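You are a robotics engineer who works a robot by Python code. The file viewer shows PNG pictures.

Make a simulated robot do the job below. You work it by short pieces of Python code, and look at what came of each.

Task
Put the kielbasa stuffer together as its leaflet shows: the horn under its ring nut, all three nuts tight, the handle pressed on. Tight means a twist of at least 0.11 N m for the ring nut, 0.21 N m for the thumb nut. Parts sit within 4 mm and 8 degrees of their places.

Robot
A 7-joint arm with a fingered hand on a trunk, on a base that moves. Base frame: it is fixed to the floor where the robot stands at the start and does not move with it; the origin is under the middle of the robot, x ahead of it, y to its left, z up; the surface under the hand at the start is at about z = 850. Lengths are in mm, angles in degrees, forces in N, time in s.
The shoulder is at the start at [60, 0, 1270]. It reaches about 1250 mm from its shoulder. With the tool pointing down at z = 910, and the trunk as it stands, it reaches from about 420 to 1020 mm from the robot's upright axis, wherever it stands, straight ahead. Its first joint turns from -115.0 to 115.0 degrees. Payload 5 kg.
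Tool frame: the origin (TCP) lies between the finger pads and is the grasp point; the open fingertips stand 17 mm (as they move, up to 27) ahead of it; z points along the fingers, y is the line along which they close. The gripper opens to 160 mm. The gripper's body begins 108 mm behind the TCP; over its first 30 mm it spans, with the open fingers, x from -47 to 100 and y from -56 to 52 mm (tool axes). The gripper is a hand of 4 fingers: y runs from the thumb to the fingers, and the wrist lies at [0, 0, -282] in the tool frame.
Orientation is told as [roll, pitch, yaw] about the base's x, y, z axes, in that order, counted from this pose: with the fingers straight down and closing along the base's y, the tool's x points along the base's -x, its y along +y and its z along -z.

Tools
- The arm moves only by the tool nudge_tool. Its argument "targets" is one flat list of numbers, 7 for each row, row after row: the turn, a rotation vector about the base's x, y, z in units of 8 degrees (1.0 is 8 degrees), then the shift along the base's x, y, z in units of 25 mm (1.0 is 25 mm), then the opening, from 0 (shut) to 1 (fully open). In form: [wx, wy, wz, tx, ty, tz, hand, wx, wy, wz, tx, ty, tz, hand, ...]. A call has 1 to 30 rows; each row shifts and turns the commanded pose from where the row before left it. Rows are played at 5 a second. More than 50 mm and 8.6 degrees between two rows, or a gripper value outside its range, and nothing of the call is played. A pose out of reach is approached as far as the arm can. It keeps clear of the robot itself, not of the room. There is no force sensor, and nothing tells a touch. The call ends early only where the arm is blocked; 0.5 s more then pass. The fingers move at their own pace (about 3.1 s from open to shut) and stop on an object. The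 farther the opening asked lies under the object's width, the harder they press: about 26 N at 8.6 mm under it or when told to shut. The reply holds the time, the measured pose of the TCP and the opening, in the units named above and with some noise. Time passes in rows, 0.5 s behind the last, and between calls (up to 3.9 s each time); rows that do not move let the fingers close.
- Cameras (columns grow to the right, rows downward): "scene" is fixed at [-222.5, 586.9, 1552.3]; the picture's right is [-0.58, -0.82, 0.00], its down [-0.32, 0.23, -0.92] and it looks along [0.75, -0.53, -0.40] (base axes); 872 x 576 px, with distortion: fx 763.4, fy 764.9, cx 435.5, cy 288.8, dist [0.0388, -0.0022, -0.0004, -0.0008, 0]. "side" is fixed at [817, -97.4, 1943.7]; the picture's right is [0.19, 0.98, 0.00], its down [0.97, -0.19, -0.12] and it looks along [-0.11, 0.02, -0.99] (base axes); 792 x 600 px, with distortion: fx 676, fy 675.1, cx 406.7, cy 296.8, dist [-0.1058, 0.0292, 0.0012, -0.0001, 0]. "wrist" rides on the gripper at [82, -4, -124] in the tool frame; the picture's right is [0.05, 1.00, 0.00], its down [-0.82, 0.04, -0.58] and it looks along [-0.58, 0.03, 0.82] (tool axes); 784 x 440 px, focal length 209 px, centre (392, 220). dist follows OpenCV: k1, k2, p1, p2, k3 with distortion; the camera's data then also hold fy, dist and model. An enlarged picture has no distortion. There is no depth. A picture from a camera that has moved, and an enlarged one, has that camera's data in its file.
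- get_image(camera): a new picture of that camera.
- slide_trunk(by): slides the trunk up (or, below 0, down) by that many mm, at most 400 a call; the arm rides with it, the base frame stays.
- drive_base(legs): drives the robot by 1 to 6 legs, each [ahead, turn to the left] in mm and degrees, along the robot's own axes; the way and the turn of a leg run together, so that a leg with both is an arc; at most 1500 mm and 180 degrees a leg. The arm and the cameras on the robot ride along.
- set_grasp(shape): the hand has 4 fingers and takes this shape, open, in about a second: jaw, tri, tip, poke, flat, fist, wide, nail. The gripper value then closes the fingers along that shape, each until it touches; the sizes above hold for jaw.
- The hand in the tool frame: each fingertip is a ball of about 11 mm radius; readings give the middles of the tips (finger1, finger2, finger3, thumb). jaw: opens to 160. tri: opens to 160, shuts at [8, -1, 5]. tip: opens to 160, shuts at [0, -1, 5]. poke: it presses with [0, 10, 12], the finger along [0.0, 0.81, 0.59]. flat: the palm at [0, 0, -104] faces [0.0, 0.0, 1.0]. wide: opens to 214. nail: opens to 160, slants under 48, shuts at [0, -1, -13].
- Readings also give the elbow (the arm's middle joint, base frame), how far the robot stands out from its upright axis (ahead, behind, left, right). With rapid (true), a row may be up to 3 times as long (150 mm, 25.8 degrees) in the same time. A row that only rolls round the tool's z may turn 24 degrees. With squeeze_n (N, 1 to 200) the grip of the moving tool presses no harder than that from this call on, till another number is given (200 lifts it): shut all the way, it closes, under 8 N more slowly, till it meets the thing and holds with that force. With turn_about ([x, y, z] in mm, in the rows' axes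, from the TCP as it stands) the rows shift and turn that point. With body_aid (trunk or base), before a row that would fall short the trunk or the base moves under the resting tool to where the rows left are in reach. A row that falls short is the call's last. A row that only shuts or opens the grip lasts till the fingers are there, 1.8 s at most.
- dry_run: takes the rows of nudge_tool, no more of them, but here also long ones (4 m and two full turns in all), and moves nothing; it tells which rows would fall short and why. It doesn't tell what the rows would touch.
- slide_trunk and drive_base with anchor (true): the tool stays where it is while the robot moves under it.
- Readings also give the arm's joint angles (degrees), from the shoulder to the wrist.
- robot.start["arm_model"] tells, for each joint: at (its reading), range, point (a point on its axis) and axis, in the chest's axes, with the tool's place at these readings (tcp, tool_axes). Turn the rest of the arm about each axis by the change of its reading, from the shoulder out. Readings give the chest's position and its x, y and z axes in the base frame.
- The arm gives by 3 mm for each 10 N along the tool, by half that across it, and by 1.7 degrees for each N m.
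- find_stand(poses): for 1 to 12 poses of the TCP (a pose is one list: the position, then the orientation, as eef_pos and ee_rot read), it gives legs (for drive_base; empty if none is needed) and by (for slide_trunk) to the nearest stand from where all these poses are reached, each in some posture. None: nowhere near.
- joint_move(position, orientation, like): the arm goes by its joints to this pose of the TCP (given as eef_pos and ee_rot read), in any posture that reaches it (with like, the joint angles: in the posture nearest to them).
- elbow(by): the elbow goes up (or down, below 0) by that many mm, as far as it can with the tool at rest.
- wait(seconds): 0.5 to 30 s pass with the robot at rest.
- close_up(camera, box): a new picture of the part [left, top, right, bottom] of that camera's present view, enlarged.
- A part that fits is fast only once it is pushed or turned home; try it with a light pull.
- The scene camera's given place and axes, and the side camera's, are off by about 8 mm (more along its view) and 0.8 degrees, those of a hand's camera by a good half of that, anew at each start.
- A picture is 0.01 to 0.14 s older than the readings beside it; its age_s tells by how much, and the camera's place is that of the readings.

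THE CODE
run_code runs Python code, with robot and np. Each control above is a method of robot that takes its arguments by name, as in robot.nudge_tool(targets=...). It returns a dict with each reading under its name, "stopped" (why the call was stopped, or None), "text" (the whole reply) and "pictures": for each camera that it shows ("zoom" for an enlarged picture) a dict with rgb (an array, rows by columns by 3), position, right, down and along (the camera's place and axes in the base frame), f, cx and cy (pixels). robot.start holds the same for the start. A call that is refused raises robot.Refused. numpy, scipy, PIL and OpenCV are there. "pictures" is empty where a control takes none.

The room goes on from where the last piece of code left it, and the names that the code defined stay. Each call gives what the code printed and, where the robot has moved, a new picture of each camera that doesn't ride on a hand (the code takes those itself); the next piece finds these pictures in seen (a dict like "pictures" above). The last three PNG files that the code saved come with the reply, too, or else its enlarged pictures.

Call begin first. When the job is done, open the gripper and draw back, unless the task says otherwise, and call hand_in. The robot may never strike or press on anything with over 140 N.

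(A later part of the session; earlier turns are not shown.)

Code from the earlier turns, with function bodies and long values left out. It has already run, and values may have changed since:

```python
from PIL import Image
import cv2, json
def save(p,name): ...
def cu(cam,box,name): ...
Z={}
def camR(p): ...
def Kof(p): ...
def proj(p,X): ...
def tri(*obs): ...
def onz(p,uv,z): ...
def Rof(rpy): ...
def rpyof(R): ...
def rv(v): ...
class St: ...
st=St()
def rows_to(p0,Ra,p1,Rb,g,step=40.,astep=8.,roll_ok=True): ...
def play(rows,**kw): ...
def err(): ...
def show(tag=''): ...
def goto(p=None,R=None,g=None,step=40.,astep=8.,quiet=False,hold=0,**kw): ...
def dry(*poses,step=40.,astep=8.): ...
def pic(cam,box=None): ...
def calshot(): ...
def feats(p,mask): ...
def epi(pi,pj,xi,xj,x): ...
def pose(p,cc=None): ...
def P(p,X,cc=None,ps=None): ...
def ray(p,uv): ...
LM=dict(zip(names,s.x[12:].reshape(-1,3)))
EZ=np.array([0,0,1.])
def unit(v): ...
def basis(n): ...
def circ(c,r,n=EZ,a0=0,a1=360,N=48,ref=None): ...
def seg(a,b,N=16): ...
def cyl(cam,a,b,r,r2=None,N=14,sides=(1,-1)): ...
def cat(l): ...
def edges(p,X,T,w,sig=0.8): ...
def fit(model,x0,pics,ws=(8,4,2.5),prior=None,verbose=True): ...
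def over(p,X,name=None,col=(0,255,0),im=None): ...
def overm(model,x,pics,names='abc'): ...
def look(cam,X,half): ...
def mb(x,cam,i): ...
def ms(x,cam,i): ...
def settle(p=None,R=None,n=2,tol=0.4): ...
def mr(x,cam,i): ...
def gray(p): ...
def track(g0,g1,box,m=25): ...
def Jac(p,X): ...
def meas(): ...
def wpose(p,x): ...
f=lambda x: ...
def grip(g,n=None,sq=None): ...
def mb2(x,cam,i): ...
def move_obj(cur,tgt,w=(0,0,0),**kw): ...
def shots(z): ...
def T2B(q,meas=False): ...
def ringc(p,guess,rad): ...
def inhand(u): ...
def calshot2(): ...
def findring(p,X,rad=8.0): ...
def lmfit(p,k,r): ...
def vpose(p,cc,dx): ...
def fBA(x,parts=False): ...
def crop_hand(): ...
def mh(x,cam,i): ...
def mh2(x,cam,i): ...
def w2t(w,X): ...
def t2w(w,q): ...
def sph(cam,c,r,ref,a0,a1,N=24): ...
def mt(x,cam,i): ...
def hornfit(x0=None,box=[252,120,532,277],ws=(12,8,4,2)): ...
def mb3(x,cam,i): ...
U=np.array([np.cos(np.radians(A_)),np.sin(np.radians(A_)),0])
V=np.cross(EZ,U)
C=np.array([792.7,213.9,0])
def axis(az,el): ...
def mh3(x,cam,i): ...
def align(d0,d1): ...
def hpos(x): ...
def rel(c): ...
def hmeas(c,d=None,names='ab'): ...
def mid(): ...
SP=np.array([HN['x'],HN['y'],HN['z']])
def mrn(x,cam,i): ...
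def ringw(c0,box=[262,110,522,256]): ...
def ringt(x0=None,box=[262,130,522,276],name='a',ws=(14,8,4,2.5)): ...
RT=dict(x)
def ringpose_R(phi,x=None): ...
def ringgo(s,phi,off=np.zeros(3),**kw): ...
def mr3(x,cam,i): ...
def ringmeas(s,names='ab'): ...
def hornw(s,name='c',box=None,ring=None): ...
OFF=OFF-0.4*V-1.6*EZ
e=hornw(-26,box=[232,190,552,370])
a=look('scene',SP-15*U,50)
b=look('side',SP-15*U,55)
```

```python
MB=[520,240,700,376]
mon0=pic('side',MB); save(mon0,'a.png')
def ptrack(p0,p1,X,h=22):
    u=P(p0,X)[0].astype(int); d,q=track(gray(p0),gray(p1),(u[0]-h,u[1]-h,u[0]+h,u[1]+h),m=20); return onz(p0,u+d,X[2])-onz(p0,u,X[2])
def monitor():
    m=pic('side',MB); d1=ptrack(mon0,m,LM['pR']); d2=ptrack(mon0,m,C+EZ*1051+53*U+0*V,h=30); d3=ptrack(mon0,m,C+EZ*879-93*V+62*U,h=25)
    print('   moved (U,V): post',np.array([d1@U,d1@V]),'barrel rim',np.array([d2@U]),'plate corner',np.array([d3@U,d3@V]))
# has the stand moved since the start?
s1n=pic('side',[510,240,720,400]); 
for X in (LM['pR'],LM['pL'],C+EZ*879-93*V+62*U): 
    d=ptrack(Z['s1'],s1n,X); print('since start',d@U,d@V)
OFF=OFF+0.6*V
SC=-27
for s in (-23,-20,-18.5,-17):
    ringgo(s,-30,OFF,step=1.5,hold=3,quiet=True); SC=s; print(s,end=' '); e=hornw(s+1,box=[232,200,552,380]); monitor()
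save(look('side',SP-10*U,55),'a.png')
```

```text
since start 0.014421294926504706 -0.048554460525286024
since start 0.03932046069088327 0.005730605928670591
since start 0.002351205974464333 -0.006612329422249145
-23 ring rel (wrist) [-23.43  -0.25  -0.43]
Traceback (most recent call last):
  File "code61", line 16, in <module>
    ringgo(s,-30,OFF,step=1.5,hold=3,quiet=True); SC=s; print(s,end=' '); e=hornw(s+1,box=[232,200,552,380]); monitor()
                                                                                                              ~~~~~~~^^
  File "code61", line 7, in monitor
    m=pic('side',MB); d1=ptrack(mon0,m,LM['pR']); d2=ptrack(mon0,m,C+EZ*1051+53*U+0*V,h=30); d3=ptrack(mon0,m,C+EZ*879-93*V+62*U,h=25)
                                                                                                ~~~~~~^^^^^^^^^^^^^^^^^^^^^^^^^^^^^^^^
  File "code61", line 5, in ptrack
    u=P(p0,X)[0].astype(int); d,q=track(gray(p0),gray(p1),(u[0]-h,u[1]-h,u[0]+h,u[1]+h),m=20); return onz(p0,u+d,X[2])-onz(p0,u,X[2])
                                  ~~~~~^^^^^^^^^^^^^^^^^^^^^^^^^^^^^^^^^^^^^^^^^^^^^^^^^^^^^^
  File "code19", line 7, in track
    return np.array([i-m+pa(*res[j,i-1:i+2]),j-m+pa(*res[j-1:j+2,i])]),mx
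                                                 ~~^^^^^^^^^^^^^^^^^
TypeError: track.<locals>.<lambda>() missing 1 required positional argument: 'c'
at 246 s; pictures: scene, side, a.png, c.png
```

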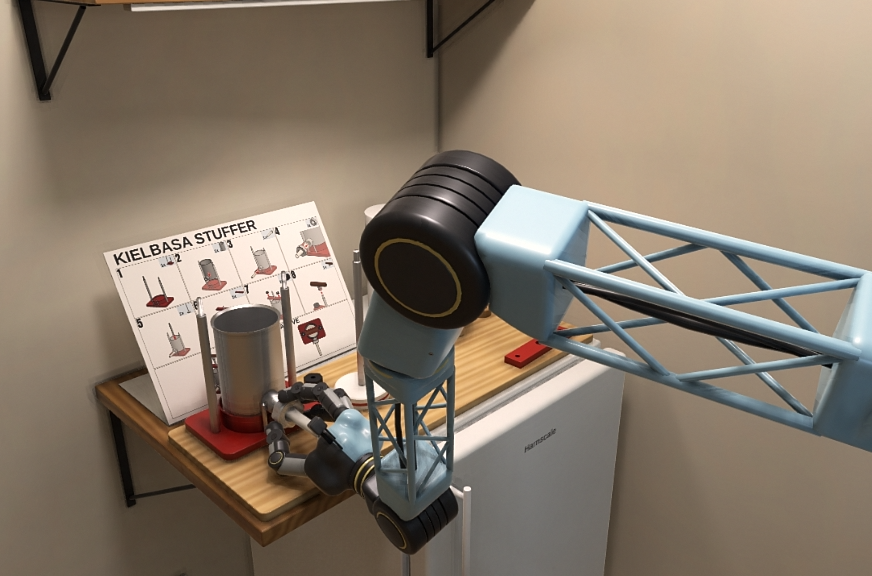

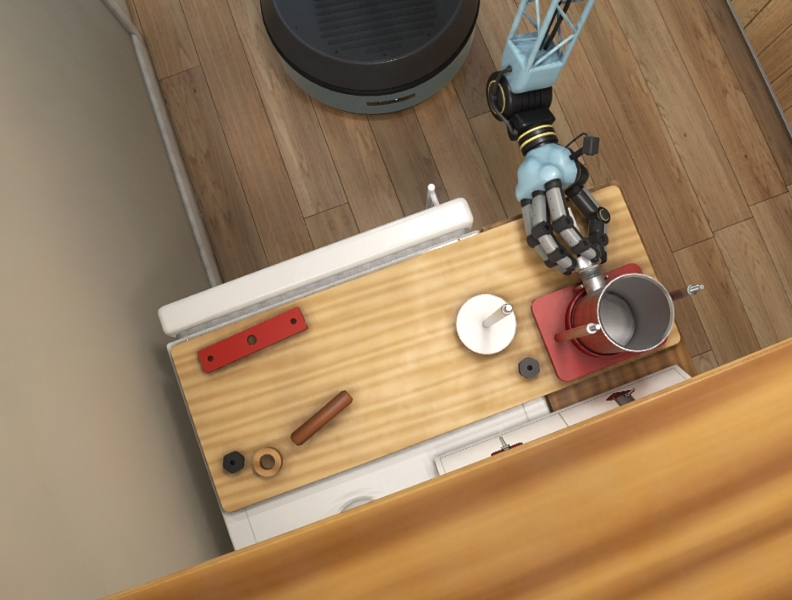

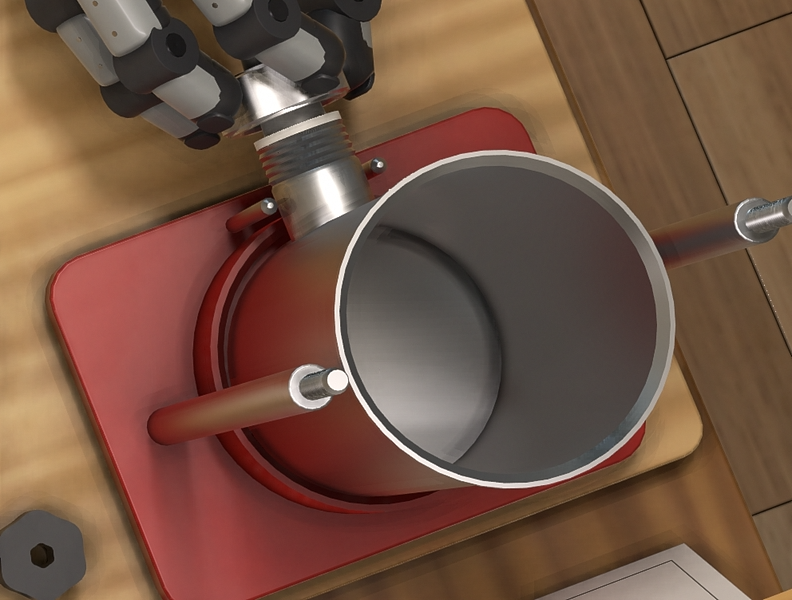

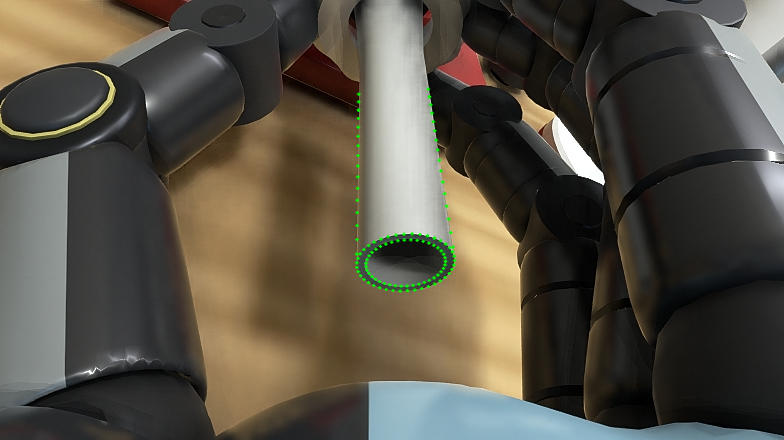

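```python
def monitor():
    m=pic('side',MB); d1=ptrack(mon0,m,LM['pR']); d2=ptrack(mon0,m,C+EZ*1051+50*U+18*V,h=25); d3=ptrack(mon0,m,C+EZ*879-93*V-62*U,h=25)
    print('   moved (U,V): post',np.array([d1@U,d1@V]),'barrel rim',np.array([d2@U]),'plate corner',np.array([d3@U,d3@V])); return m
m0=monitor()
Xf=onz(m0,(178,55),965)
for s in (-20,-18.5,-17,-15.5):
    ringgo(s,-30,OFF,step=1.5,hold=3,quiet=True); SC=s; print(s,end=' '); e=hornw(s+1,box=[232,200,552,380]); m=monitor(); print('   finger moved',ptrack(m0,m,Xf,h=25)@U,'of',s+23) if s<-18 else print('   finger moved',ptrack(m1,m,Xf+4.5*U,h=25)@U,'of',s+18.5)
    if s==-18.5: m1=m
save(look('side',SP-10*U,55),'a.png')
```

```text
moved (U,V): post [-0. -0.] barrel rim [-0.] plate corner [ 0.   -0.01]
-20 ring rel (wrist) [-19.55  -0.64   0.76]
   moved (U,V): post [-0. -0.] barrel rim [-0.01] plate corner [ 0.01 -0.01]
   finger moved 2.416947933443633 of 3
-18.5 ring rel (wrist) [-17.74   0.1    0.01]
   moved (U,V): post [ 0.   -0.01] barrel rim [-0.05] plate corner [ 0.01 -0.  ]
   finger moved 3.794756286665495 of 4.5
-17 ring rel (wrist) [-15.98   1.19   1.95]
   moved (U,V): post [-0.03  0.09] barrel rim [-1.47] plate corner [ 0.01 -0.01]
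   finger moved 0.7698545018698938 of 1.5
-15.5 ring rel (wrist) [-14.99   0.32   1.69]
   moved (U,V): post [-0.02  0.04] barrel rim [-0.66] plate corner [ 0.   -0.01]
   finger moved 1.7148776514944866 of 3.0
at 250 s; pictures: scene, side, c.png, a.png
```

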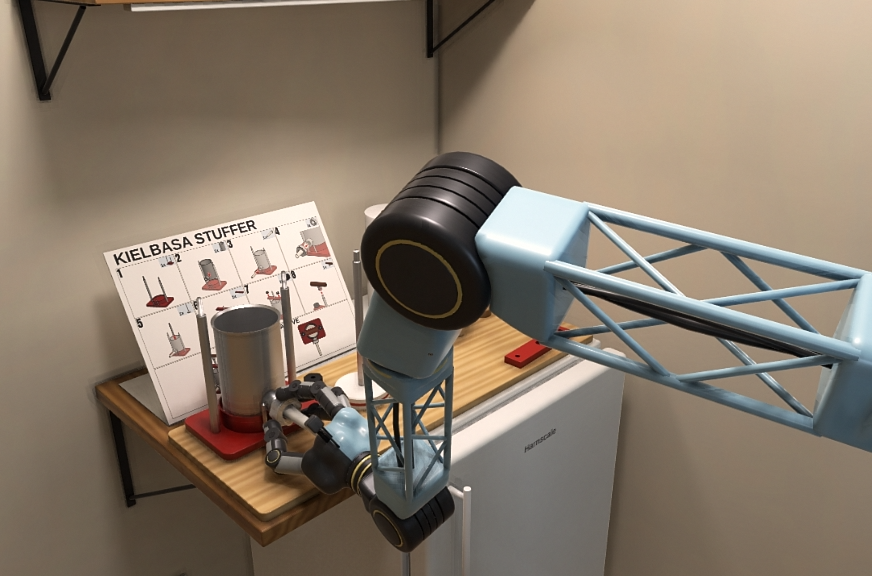

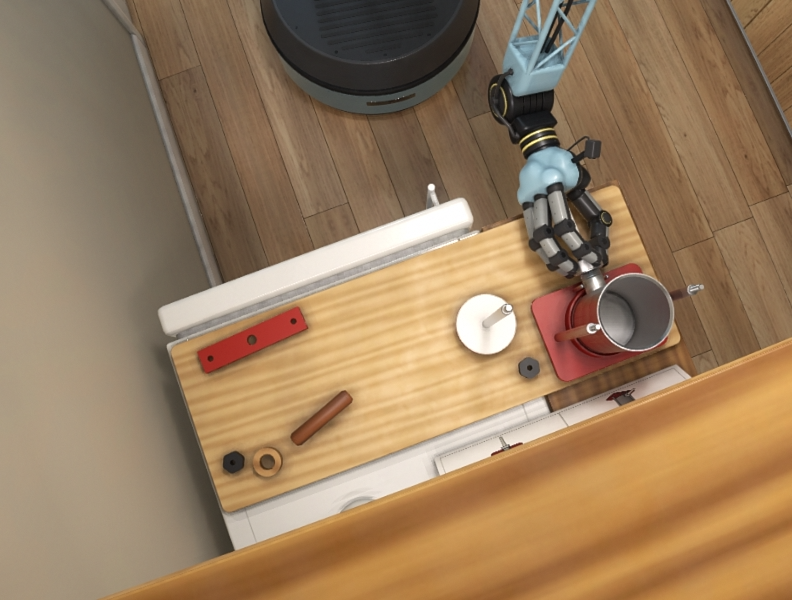

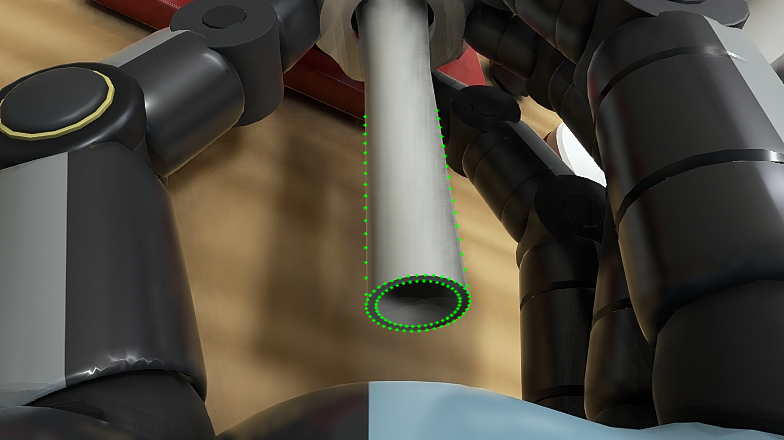

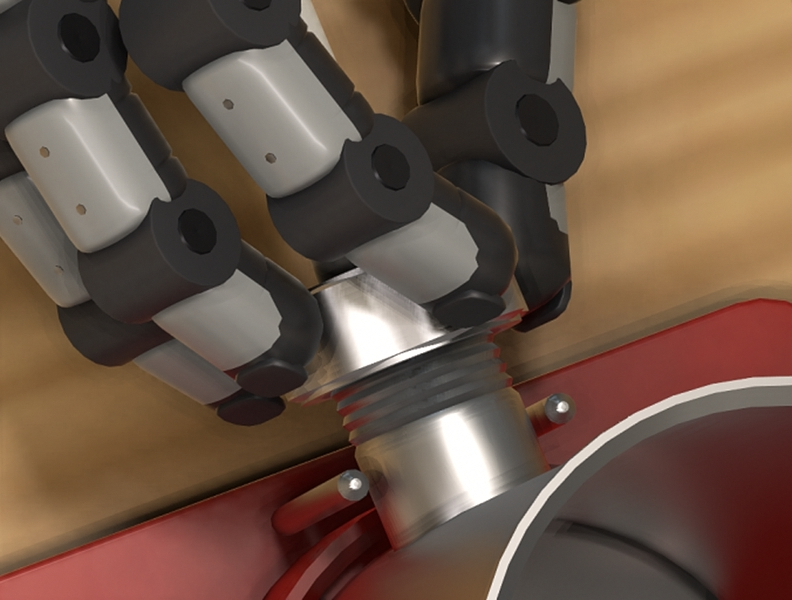

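```python
OFF=OFF+0.5*EZ
ringgo(-15.3,12,OFF,astep=5,hold=3); e=hornw(-15,box=[232,200,552,380]); m1=monitor(); print(st.r['fingertips'])
save(look('side',SP-10*U,55),'a.png')
save(look('scene',SP-40*U-20*EZ,75),'b.png')
Xf=T2B([40,40,-20])
ringgo(-18.3,12,OFF,step=1,hold=3); e=hornw(-15,box=[232,200,552,380]); m=monitor(); print('finger moved',ptrack(m1,m,Xf,h=25)@U)
ringgo(-15.8,12,OFF,step=1,hold=3); e=hornw(-15,box=[232,200,552,380]); m=monitor()
```

```text
pos [697.3 198.8 927.9] rpy [-90.9  77.9  95.5] open 27.8 | err [0.81 1.67 0.51] [ 0.11 -0.14 -0.17] | J [-19.5  73.9  -5.3  93.9  11.9 -77.1 104.6]
ring rel (wrist) [-13.99   1.46   2.48]
   moved (U,V): post [-0.    0.02] barrel rim [0.04] plate corner [ 0.01 -0.01]
[[29.8, 10.4, 5.8], [0.3, 31.2, 5.8], [-30.4, 8.8, 6.7], [-0.3, -33.5, 3.6]]
 pos [695.2 198.2 927.8] rpy [-91.   78.   95.4] open 27.4 | err [1.67 1.54 0.41] [ 0.02 -0.18 -0.17] | J [-19.6  73.9  -5.3  94.1  11.9 -77.4 104.4]
ring rel (wrist) [-16.58  -0.09   2.13]
   moved (U,V): post [-0.   -0.34] barrel rim [-1.41] plate corner [ 0.01 -0.01]
finger moved -1.3512092122356973
 pos [695.5 198.2 928. ] rpy [-90.9  78.   95.5] open 27.2 | err [-0.5   1.15  0.61] [ 0.02 -0.15 -0.17] | J [-19.5  73.9  -5.3  94.1  11.8 -77.3 104.4]
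ring rel (wrist) [-16.32  -0.1    1.84]
   moved (U,V): post [ 0.03 -0.39] barrel rim [-0.6] plate corner [ 0.01 -0.01]
at 255 s; pictures: scene, side, a.png, b.png, c.png
```

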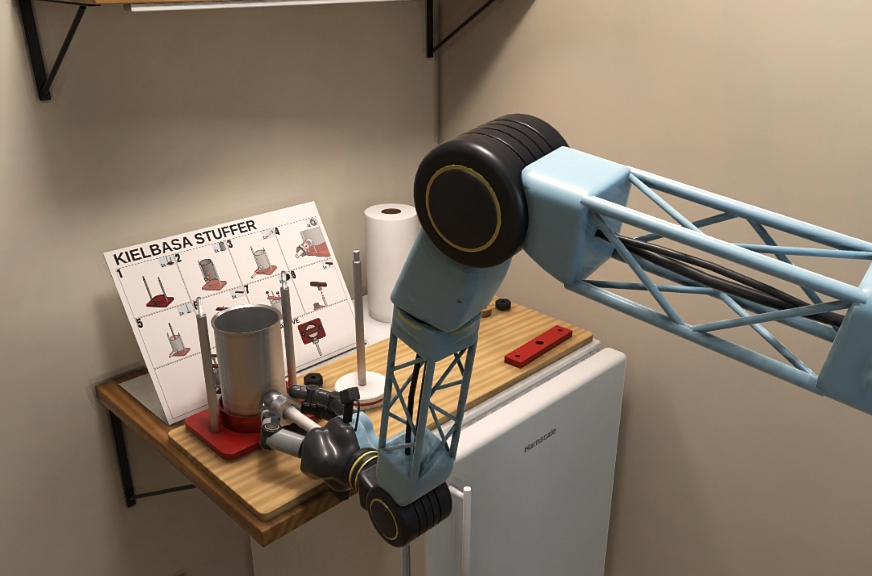

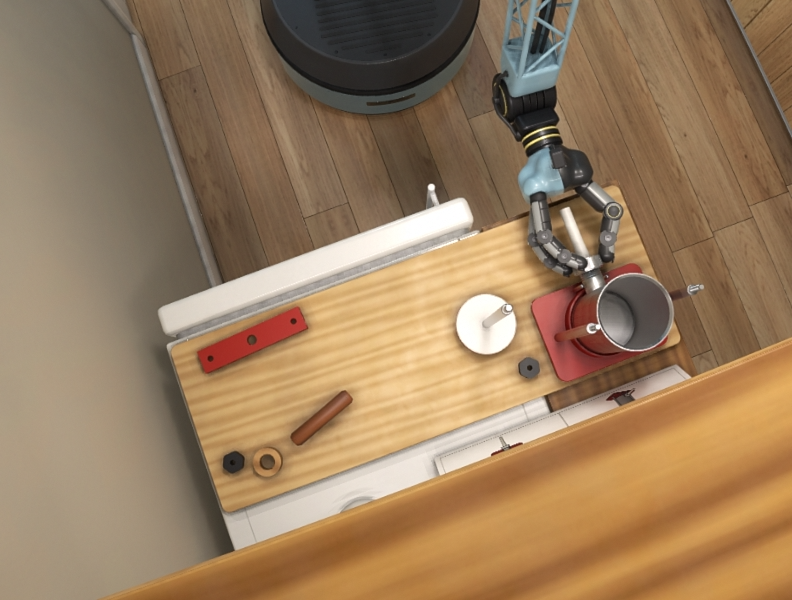

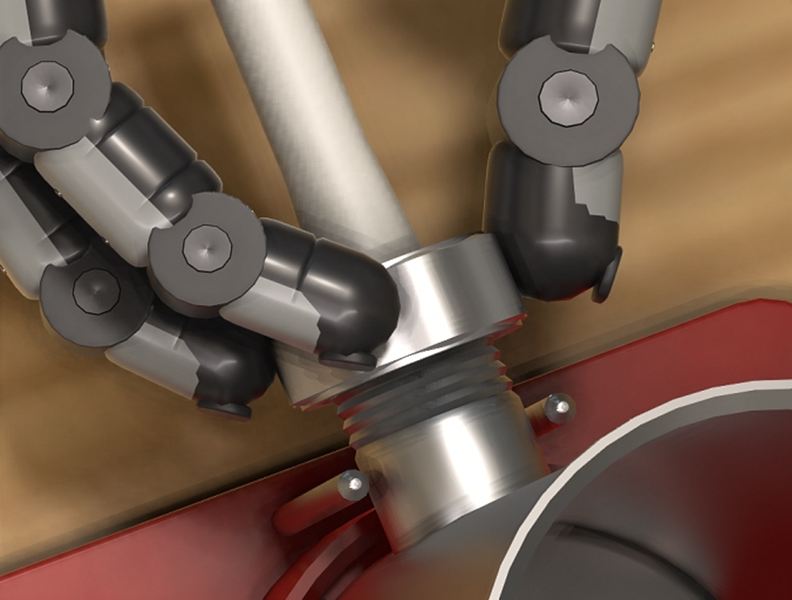

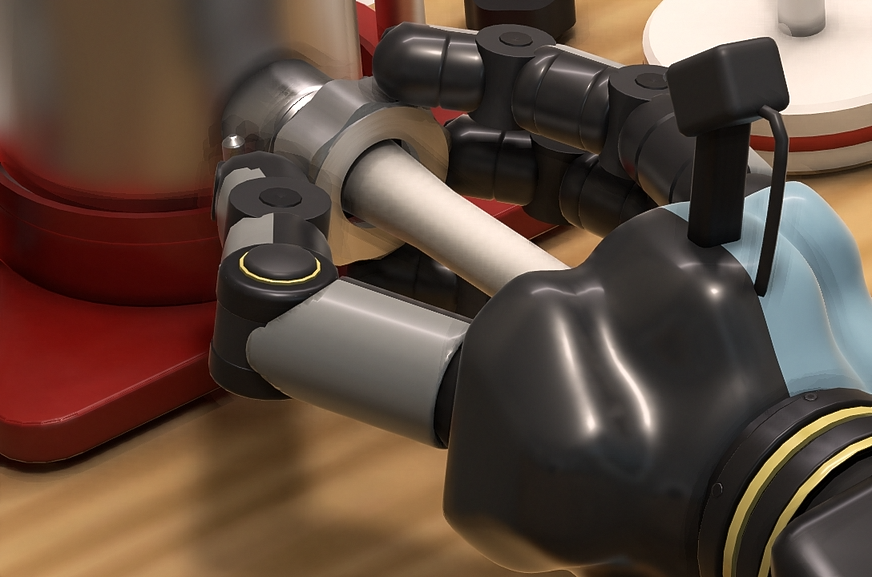

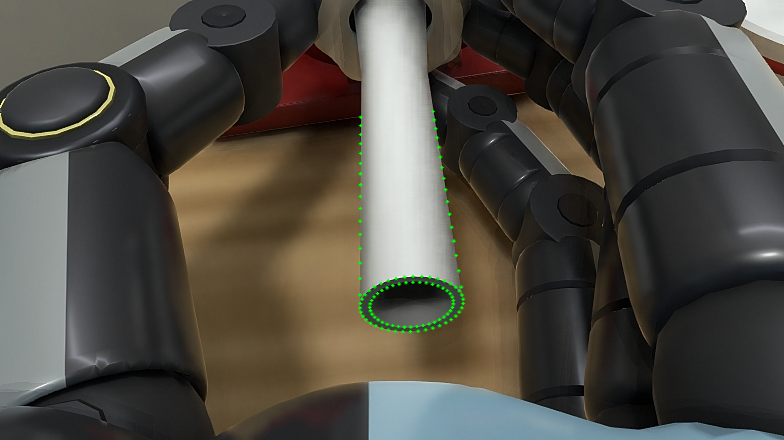

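```python
ringgo(-15.3,12,OFF,step=1,hold=1,quiet=True)
grip(56/160,3)
ringgo(-45,-10,OFF,step=8,hold=3)
def mr4(x,cam,i):
    c=np.array([x['x'],x['y'],x['z']]); d=axis(x['az'],x['el'])
    if i==0: return cat([circ(c,12.5,n=d,ref=cam-c,a0=-110,a1=110,N=30),circ(c,21.5,n=d,N=40)])
    return cat([circ(c,21.5,n=d,ref=cam-c,a0=-60,a1=60,N=24),circ(c+18*d,21.5,n=d,ref=cam-c,a0=-60,a1=60,N=24)])
def ringfree(s,names='ab'):
    c0=SP+s*U; a=look('scene',SP-10*U,50); b=look('side',SP-10*U,55)
    x=fit(mr4,dict(x=c0[0],y=c0[1],z=c0[2],az=9,el=0),[a,b],ws=(8,5,2.5),prior=dict(az=.5,el=.5)); overm(mr4,x,[a,b],names); e=rel([x['x'],x['y'],x['z']]); print('ring top face rel',e); return e,a,b
e,a,b=ringfree(-16); monitor(); save(pic('wrist',[262,100,522,246]),'c.png')
```

```text
open 57.0 tips [[30.2, 39.1, 5.1], [-0.2, 40.1, 6.2], [-29.5, 39.0, 6.9], [-0.3, -40.6, 4.1]]
 pos [668.9 192.6 927.2] rpy [ 96.6  79.7 -76.7] open 56.6 | err [ 1.75  0.05 -0.06] [-0.22 -0.28  0.06] | J [-25.6  74.5 -12.3  97.8  15.5 -80.4  89.2]
{'x': 696.43, 'y': 198.48, 'z': 928.84, 'az': 9.03, 'el': -0.77} med res 0.23 n 113
ring top face rel [-16.33  -0.56   0.3 ]
   moved (U,V): post [-0.01 -0.51] barrel rim [-0.18] plate corner [ 0.01 -0.01]
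at 259 s; pictures: scene, side, a.png, b.png, c.png
```

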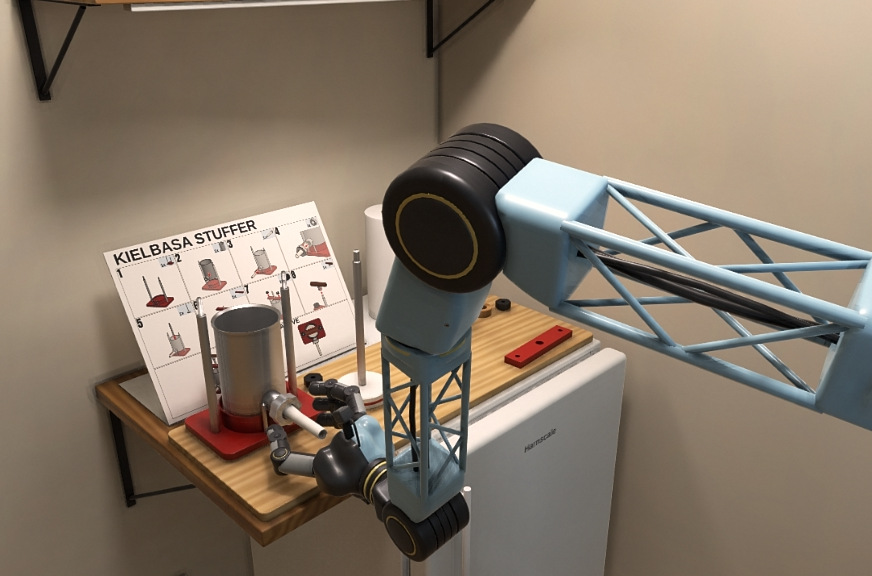

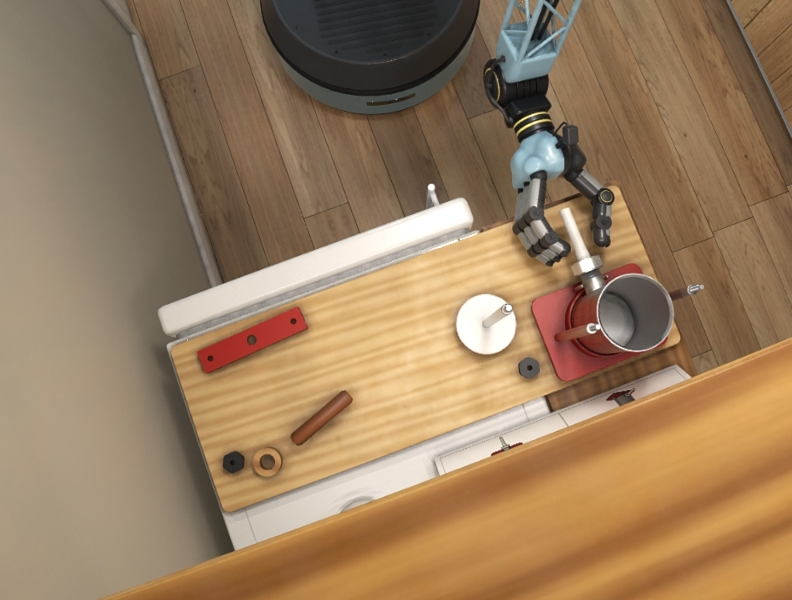

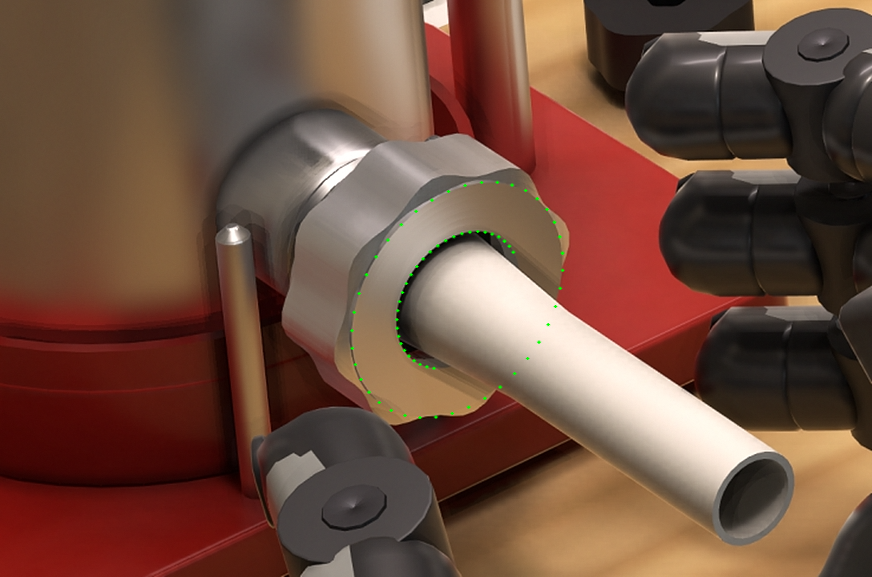

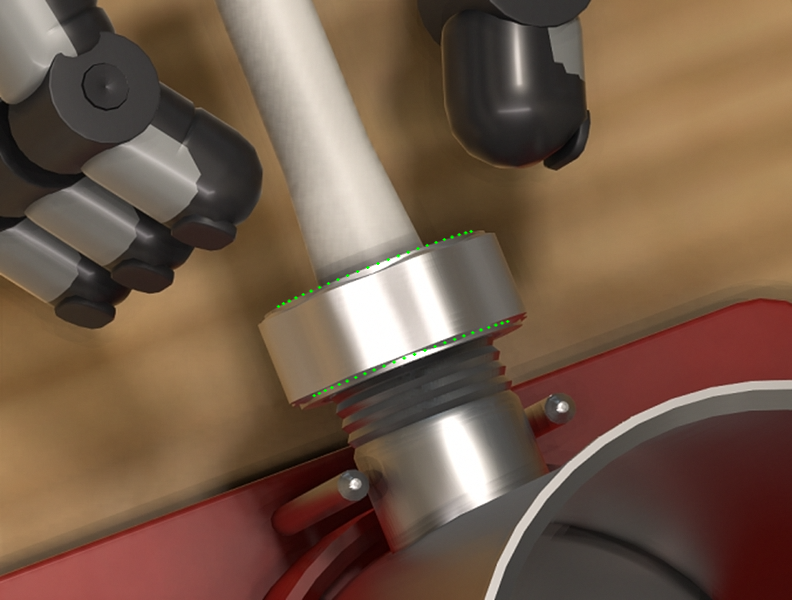

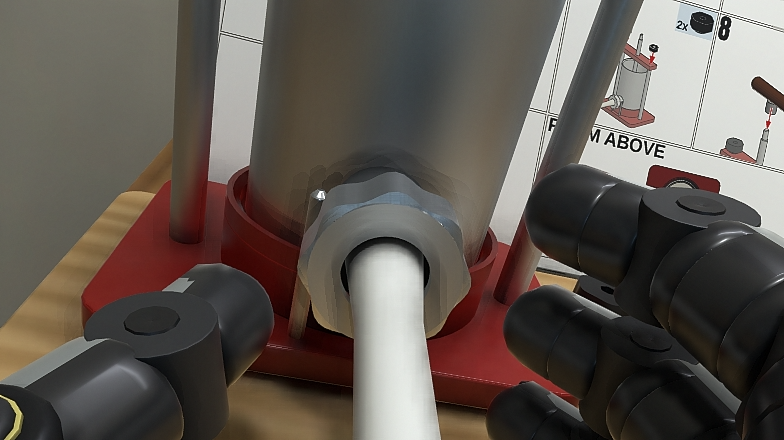

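```python
def stroke(s,sq=10,p0=-33,p1=12,pitch=3.0,verbose=True,op=56):
    sc=s+1.0+1.0   # command offset, plus a slightly deeper grip
    ringgo(sc,p0,OFF,step=8,astep=8,quiet=True,hold=1)
    play([[0,0,0,0,0,0,0]]*2,squeeze_n=sq); t0=np.array(st.r['fingertips']); o0=st.r['opening']
    ringgo(sc+pitch*(p1-p0)/360,p1,OFF,astep=6,quiet=True,hold=1); e,w=err(); t1=np.array(st.r['fingertips'])
    if verbose: print('s %.1f open %.1f/%.1f twist %.2f'%(s,o0,st.r['opening'],w@U),'tipx',t1[:,0],'tipy',t1[:,1],'err',np.array([e@U,e@V,e[2]]))
    pw=pic('wrist',[292,150,492,262])
    play([[0,0,0,0,0,0,op/160]]*2)
    return pw
s=-16.3; ims=[]
for k in range(4):
    ims.append(cv2.resize(stroke(s)['rgb'],(392,220))); s+=0.375
e,a,b=ringfree(s,'-b'); monitor()
Image.fromarray(np.vstack([np.hstack(ims[:2]),np.hstack(ims[2:])])).save('a.png')
```

```text
s -16.3 open 36.0/29.3 twist -0.11 tipx [ 30.1  -0.6 -30.2   0.1] tipy [ 14.5  32.9   8.4 -33.2] err [ 0.01  1.67 -0.99]
s -15.9 open 27.3/27.9 twist -0.20 tipx [ 29.9  -0.1 -29.4   0.4] tipy [ 11.4  33.1   9.6 -33.4] err [-0.02  0.61  1.21]
s -15.6 open 36.5/29.3 twist 0.08 tipx [ 30.1  -0.4 -30.4  -0.1] tipy [ 10.1  33.3  11.9 -32.7] err [0.29 1.11 1.41]
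s -15.2 open 32.6/27.5 twist 0.20 tipx [ 30.2  -0.6 -29.7  -0.2] tipy [ 13.2  33.3  11.2 -31.7] err [-0.7   1.1  -0.59]
{'x': 696.13, 'y': 199.94, 'z': 929.4, 'az': 8.97, 'el': 0.16} med res 0.34 n 78
ring top face rel [-16.39   0.93   0.86]
   moved (U,V): post [-0.   -0.31] barrel rim [-3.35] plate corner [ 0.02 -0.01]
at 291 s; pictures: scene, side, b.png, a.png
```

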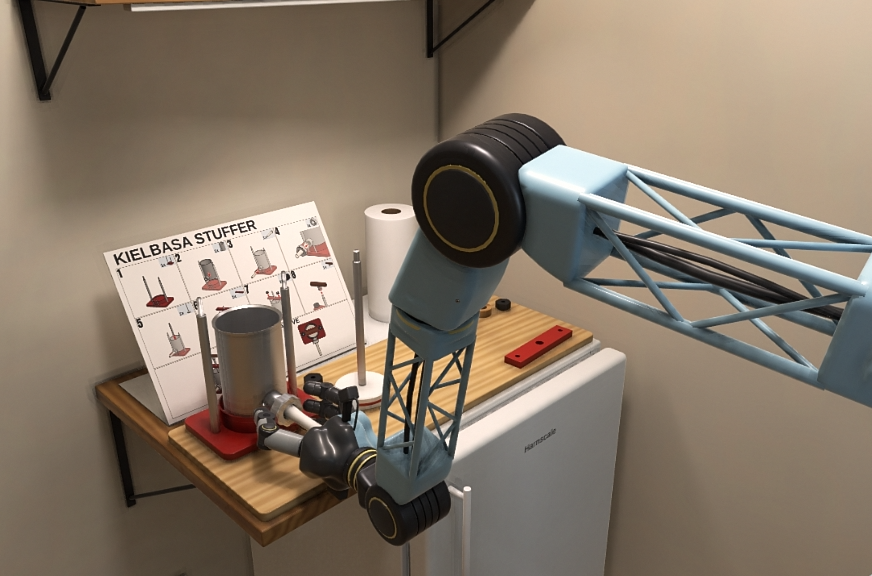

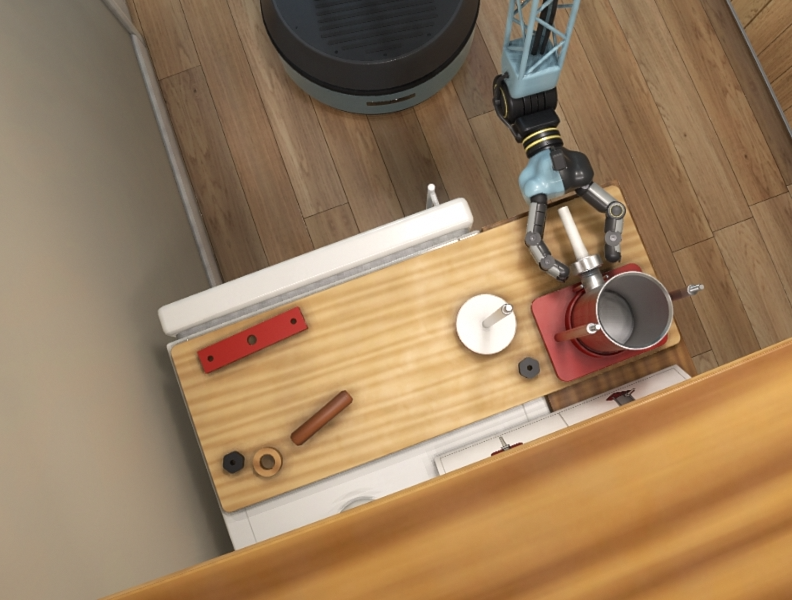

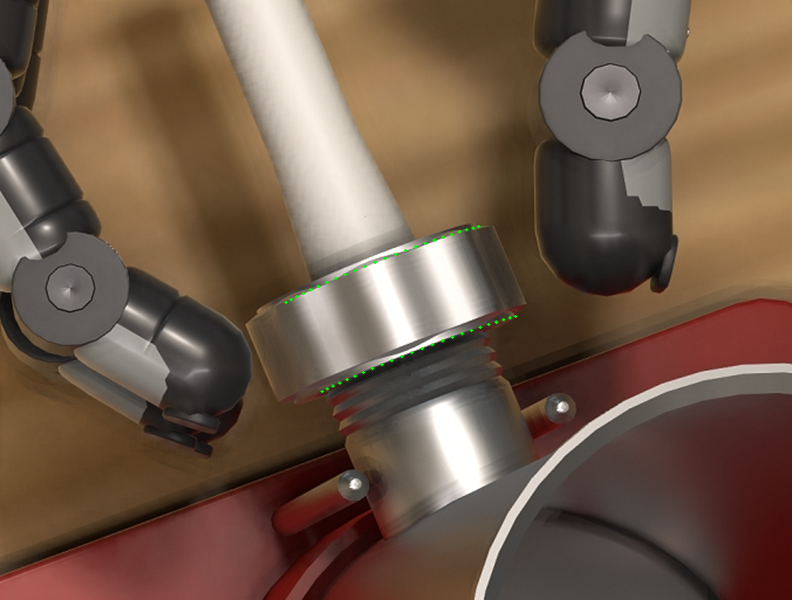

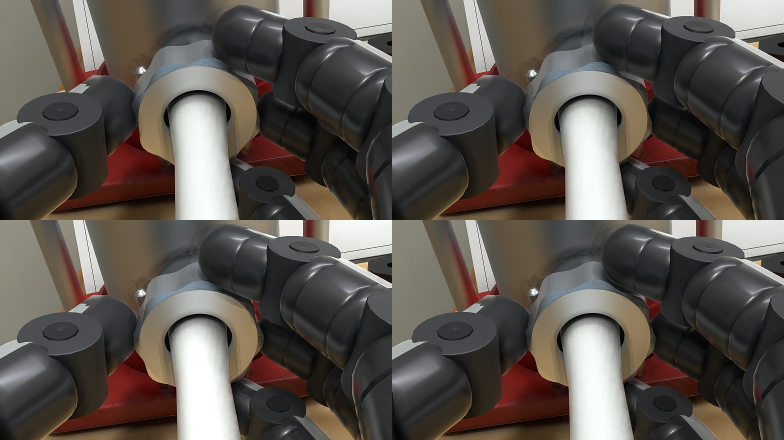

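```python
ringgo(-70,-5,OFF,step=10,hold=3,quiet=True)
def frame(x):
    Rb=rv([x['tx'],x['ty'],0]); n=Rb@EZ; d=Rb@axis(x['a'],0); c=np.array([x['x'],x['y'],x['z']]); return c,n,d,c+n*24.5-d*81.5
def mall(x,cam,i):
    c,n,d,sp=frame(x); l=[]; rg=sp+x['s']*d
    if i==0: l+=[cyl(cam,c+n*40,c+n*130,50,N=16),circ(c+n*148,53.1,n=n,ref=cam-c,a0=100,a1=260,N=25)]
    if i==1: l+=[circ(c+n*148,53.0,n=n,N=50)]
    if i==2: l+=[circ(rg,12.5,n=d,ref=cam-rg,a0=-100,a1=100,N=20),circ(rg,21.5,n=d,ref=cam-rg,a0=-110,a1=110,N=24),cyl(cam,sp-d*42,sp-d*62,8.55,8.5,N=10)]
    if i==3: l+=[circ(rg,21.5,n=d,ref=cam-rg,a0=-50,a1=50,N=20),circ(rg+18*d,21.5,n=d,ref=cam-rg,a0=-50,a1=50,N=20),cyl(cam,sp-d*42,sp-d*62,8.55,8.5,N=10),cyl(cam,sp+d*14,sp+d*27,16,N=8)]
    return cat(l)
def allfit(x0,names='abcd',ws=(10,6,3,2)):
    a,b=shots(903); a2=look('scene',SP-20*U,52); b2=look('side',SP-18*U,55); pl=[a,b,a2,b2]
    x=fit(mall,x0,pl,ws=ws,prior=dict(z=.5))
    ims=[cv2.resize(over(p,mall(x,pose(p)[0],i)[0]),(528,384)) for i,p in enumerate(pl)]
    Image.fromarray(np.vstack([np.hstack(ims[:2]),np.hstack(ims[2:])])).save('a.png')
    c,n,d,sp=frame(x); e=c-C; print('barrel centre off (U,V)',np.array([e@U,e@V]),'mouth rel',rel(sp)); return x
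AX=allfit(dict(x=C[0]-2,y=C[1]-1,z=903.6,tx=0,ty=0,a=9,s=-15))
```

```text
{'x': 790.17, 'y': 212.91, 'z': 903.15, 'tx': -0.19, 'ty': 0.51, 'a': 9.49, 's': -15.05} med res 0.29 n 248
barrel centre off (U,V) [-2.65 -0.58] mouth rel [-2.75 -1.61 -0.13]
at 293 s; pictures: scene, side, a.png
```

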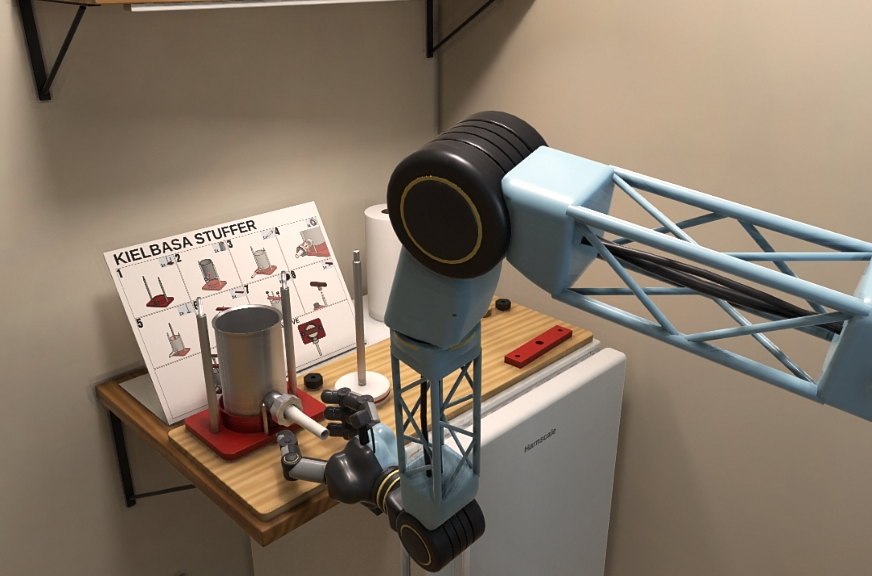

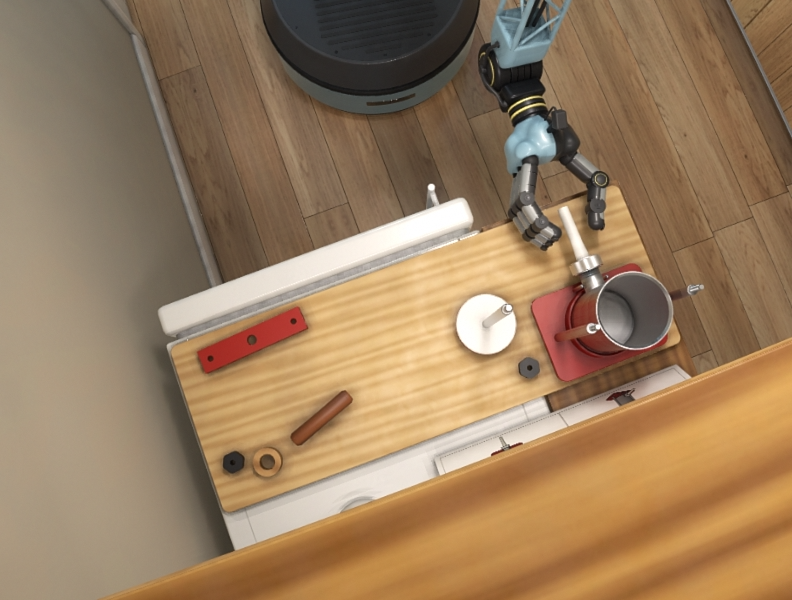

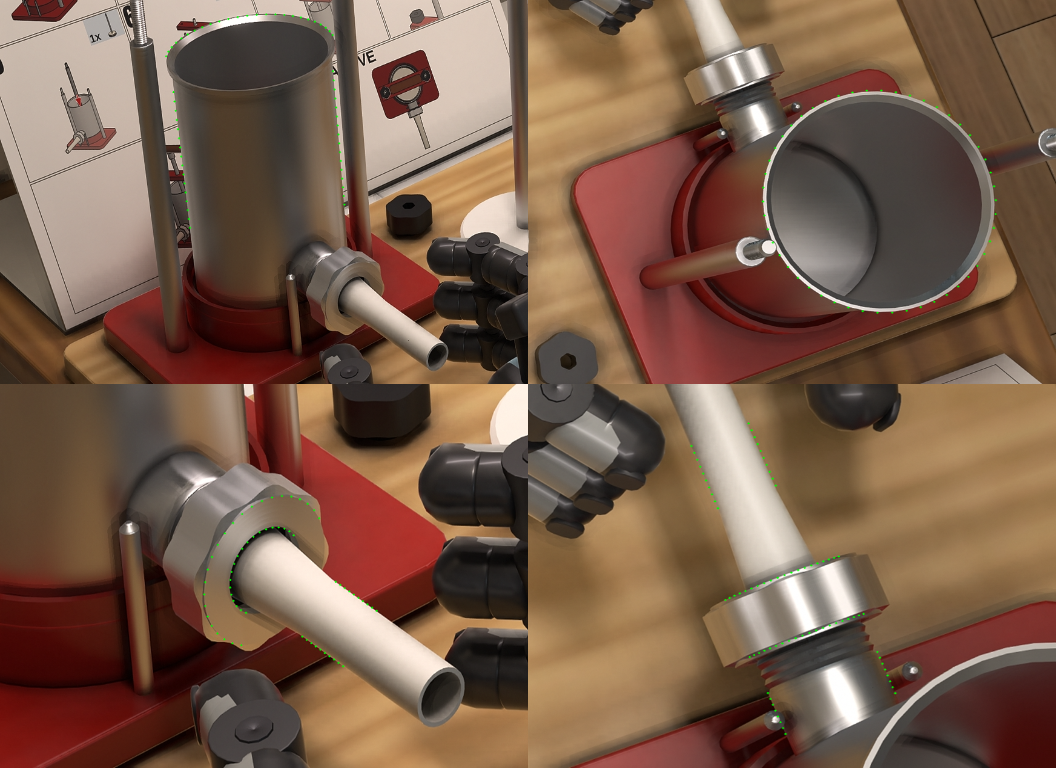

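```python
def stroke(s,sq=10,p0=-33,p1=12,pitch=3.0,verbose=True,op=56,push=0.8):
    sc=s+1.0+0.5
    ringgo(sc,p0,OFF,step=8,astep=8,quiet=True,hold=1)
    play([[0,0,0,0,0,0,0]]*2,squeeze_n=sq); t0=np.array(st.r['fingertips']); o0=st.r['opening']
    ringgo(sc+pitch*(p1-p0)/360+push,p1,OFF,astep=6,quiet=True,hold=1); e,w=err(); t1=np.array(st.r['fingertips'])
    if verbose: print('s %.1f open %.1f/%.1f twist %.2f'%(s,o0,st.r['opening'],w@U),'tipx',t1[:,0],'tipy',t1[:,1],'err',np.array([e@U,e@V,e[2]]))
    pw=pic('wrist',[292,150,492,262])
    play([[0,0,0,0,0,0,op/160]]*2)
    return pw
OFF=OFF+0.6*V
s=-15.05; s_rel=s
for rep in range(2):
    sw=rel(frame(AX)[3])[0]+AX['s']
    ringgo(sw-12,-20,OFF,step=10,quiet=True)
    for k in range(4):
        stroke(sw); sw+=0.375+0.2
    ringgo(-70,-5,OFF,step=10,hold=3,quiet=True)
    x0=dict(AX); x0['s']+=1.5; AX=allfit(x0)
```

```text
s -17.8 open 32.4/27.1 twist -0.01 tipx [ 29.6   0.  -29.7  -0.1] tipy [ 12.2  34.1   7.9 -32.9] err [-0.75  1.48  0.11]
s -17.2 open 33.5/29.1 twist 0.20 tipx [ 30.4   0.8 -29.8   0. ] tipy [ 13.6  34.2  12.5 -30.9] err [-0.01 -0.44 -0.59]
s -16.6 open 33.2/27.7 twist 0.40 tipx [ 29.4  -0.1 -30.6  -0.3] tipy [ 11.2  33.6   8.9 -33.2] err [-0.38  0.84  0.71]
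s -16.1 open 33.7/28.7 twist 0.49 tipx [ 29.8   1.2 -29.4   0. ] tipy [ 13.9  34.3  10.3 -32.6] err [-1.59  0.03 -0.89]
{'x': 790.14, 'y': 212.72, 'z': 903.0, 'tx': -0.23, 'ty': 0.69, 'a': 9.51, 's': -13.63} med res 0.25 n 242
barrel centre off (U,V) [-2.71 -0.77] mouth rel [-2.72 -1.81 -0.02]
s -16.4 open 37.6/29.1 twist 0.10 tipx [ 30.   -0.6 -29.7   0.2] tipy [  9.5  31.6   9.9 -34.5] err [-1.21  0.01  0.51]
s -15.8 open 35.2/29.2 twist 0.59 tipx [ 29.5  -0.2 -30.1   0.5] tipy [  8.8  33.2   9.8 -33.9] err [-4.52 -0.67  0.21]
s -15.2 open 37.0/28.7 twist 0.31 tipx [ 29.5   0.4 -29.9   0.5] tipy [ 11.9  34.1  12.  -32.3] err [-2.18 -1.43 -0.99]
s -14.6 open 32.3/26.3 twist 0.59 tipx [ 29.3   0.8 -29.9   0.2] tipy [ 10.1  33.3  12.3 -31.7] err [-3.6   0.32  1.11]
{'x': 790.28, 'y': 213.61, 'z': 902.91, 'tx': 0.01, 'ty': 0.52, 'a': 9.83, 's': -11.59} med res 0.37 n 249
barrel centre off (U,V) [-2.44  0.09] mouth rel [-2.53 -1.5  -0.4 ]
at 358 s; pictures: scene, side, a.png
```

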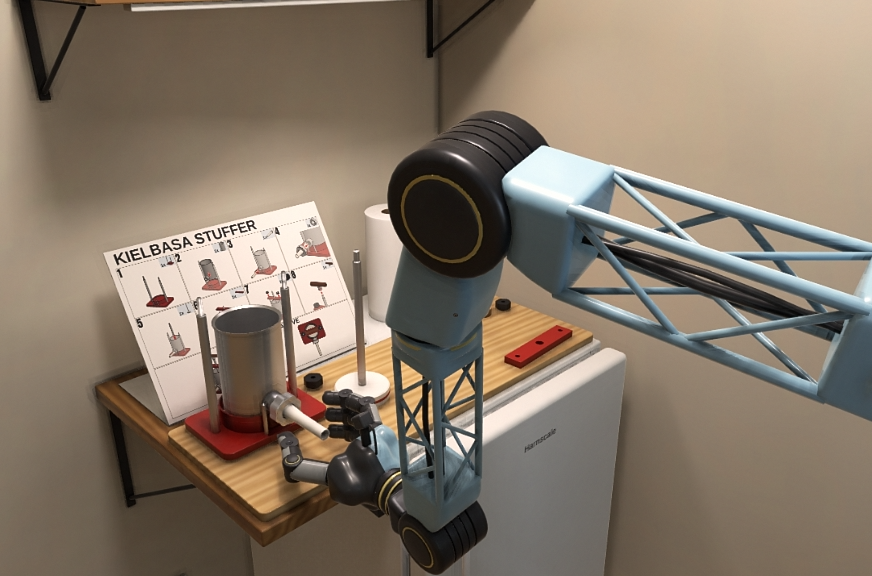

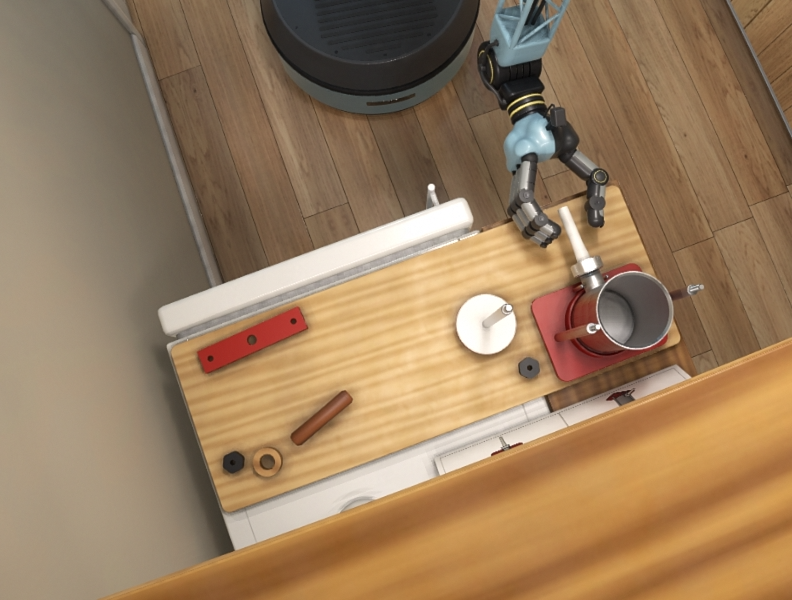

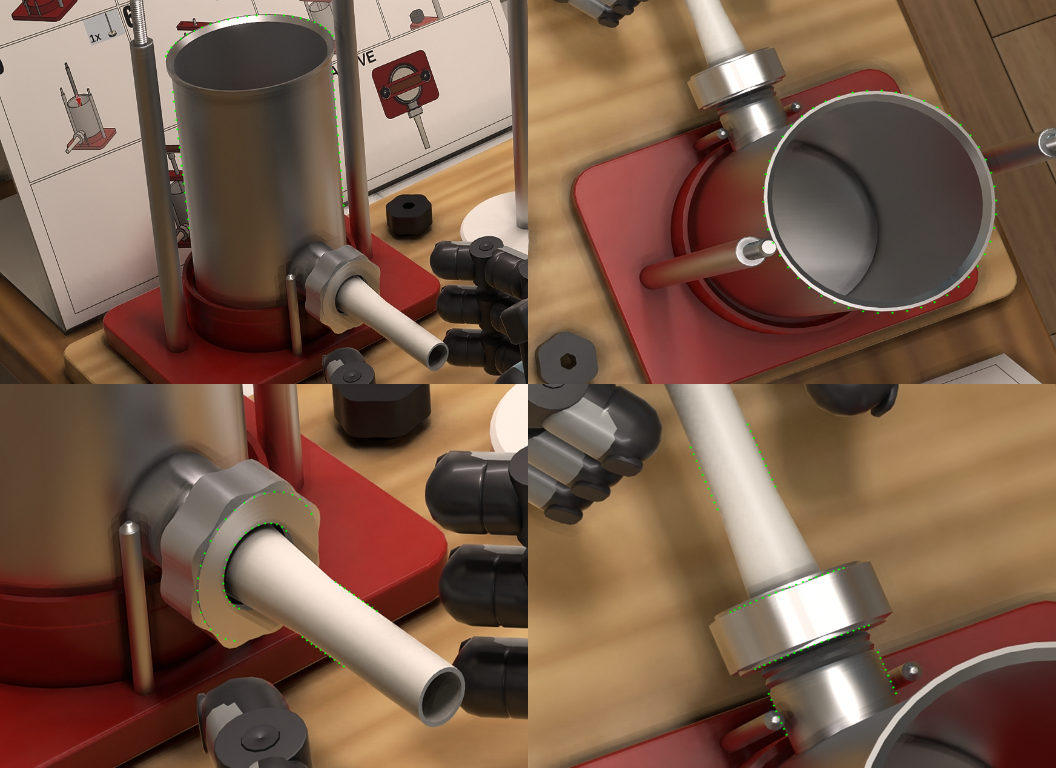

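```python
def resync(n=3,amp=2.0,dirv=None,quiet=False):
    E=[];W=[]; p0=st.p.copy(); dv=EZ if dirv is None else dirv
    for k in range(n):
        goto(p0+dv*amp*((k+1)%2),quiet=True,hold=2); e,w=err(); E.append(e);W.append(w)
    goto(p0,quiet=True,hold=1)
    e=np.mean(E,0);w=np.mean(W,0)
    if not quiet: print('free-air error (U,V,z)',np.array([e@U,e@V,e[2]]),'rot',np.array([w@U,w@V,w[2]]))
    return e,w
e,w=resync(4); print(st.r['text'])
```

```text
free-air error (U,V,z) [-3.8   1.01 -0.44] rot [ 0.25 -0.05  0.07]
clock: 361.3
eef_pos: [639.0, 189.9, 927.2]
ee_rot: [99.3, 85.2, -74.0]
opening: 56.6
shape: jaw
fingertips: [[29.9, 38.4, 5.5], [0.2, 39.3, 6.0], [-29.8, 38.2, 6.5], [-0.5, -40.9, 4.0]]
joint angles: [-24.6, 73.5, -10.0, 102.2, 14.8, -83.9, 93.4]
elbow: [256.8, 197.1, 1372.8]
joints allow a turn about the tool's z of: [150.0, -160.0]
trunk travel left (down, up): [-625.0, 365.0]
robot x, y, heading: [-259.2, 2.8, -0.0]
stands out: [918.0, 310.0, 350.0, 350.0]
chest position: [-252.5, 0.5, 1271.5]
chest axes: [[1.0, 0.0, -0.0001], [0.0, 1.0, -0.0002], [0.0001, 0.0002, 1.0]]
at 361 s; pictures: scene, side
```

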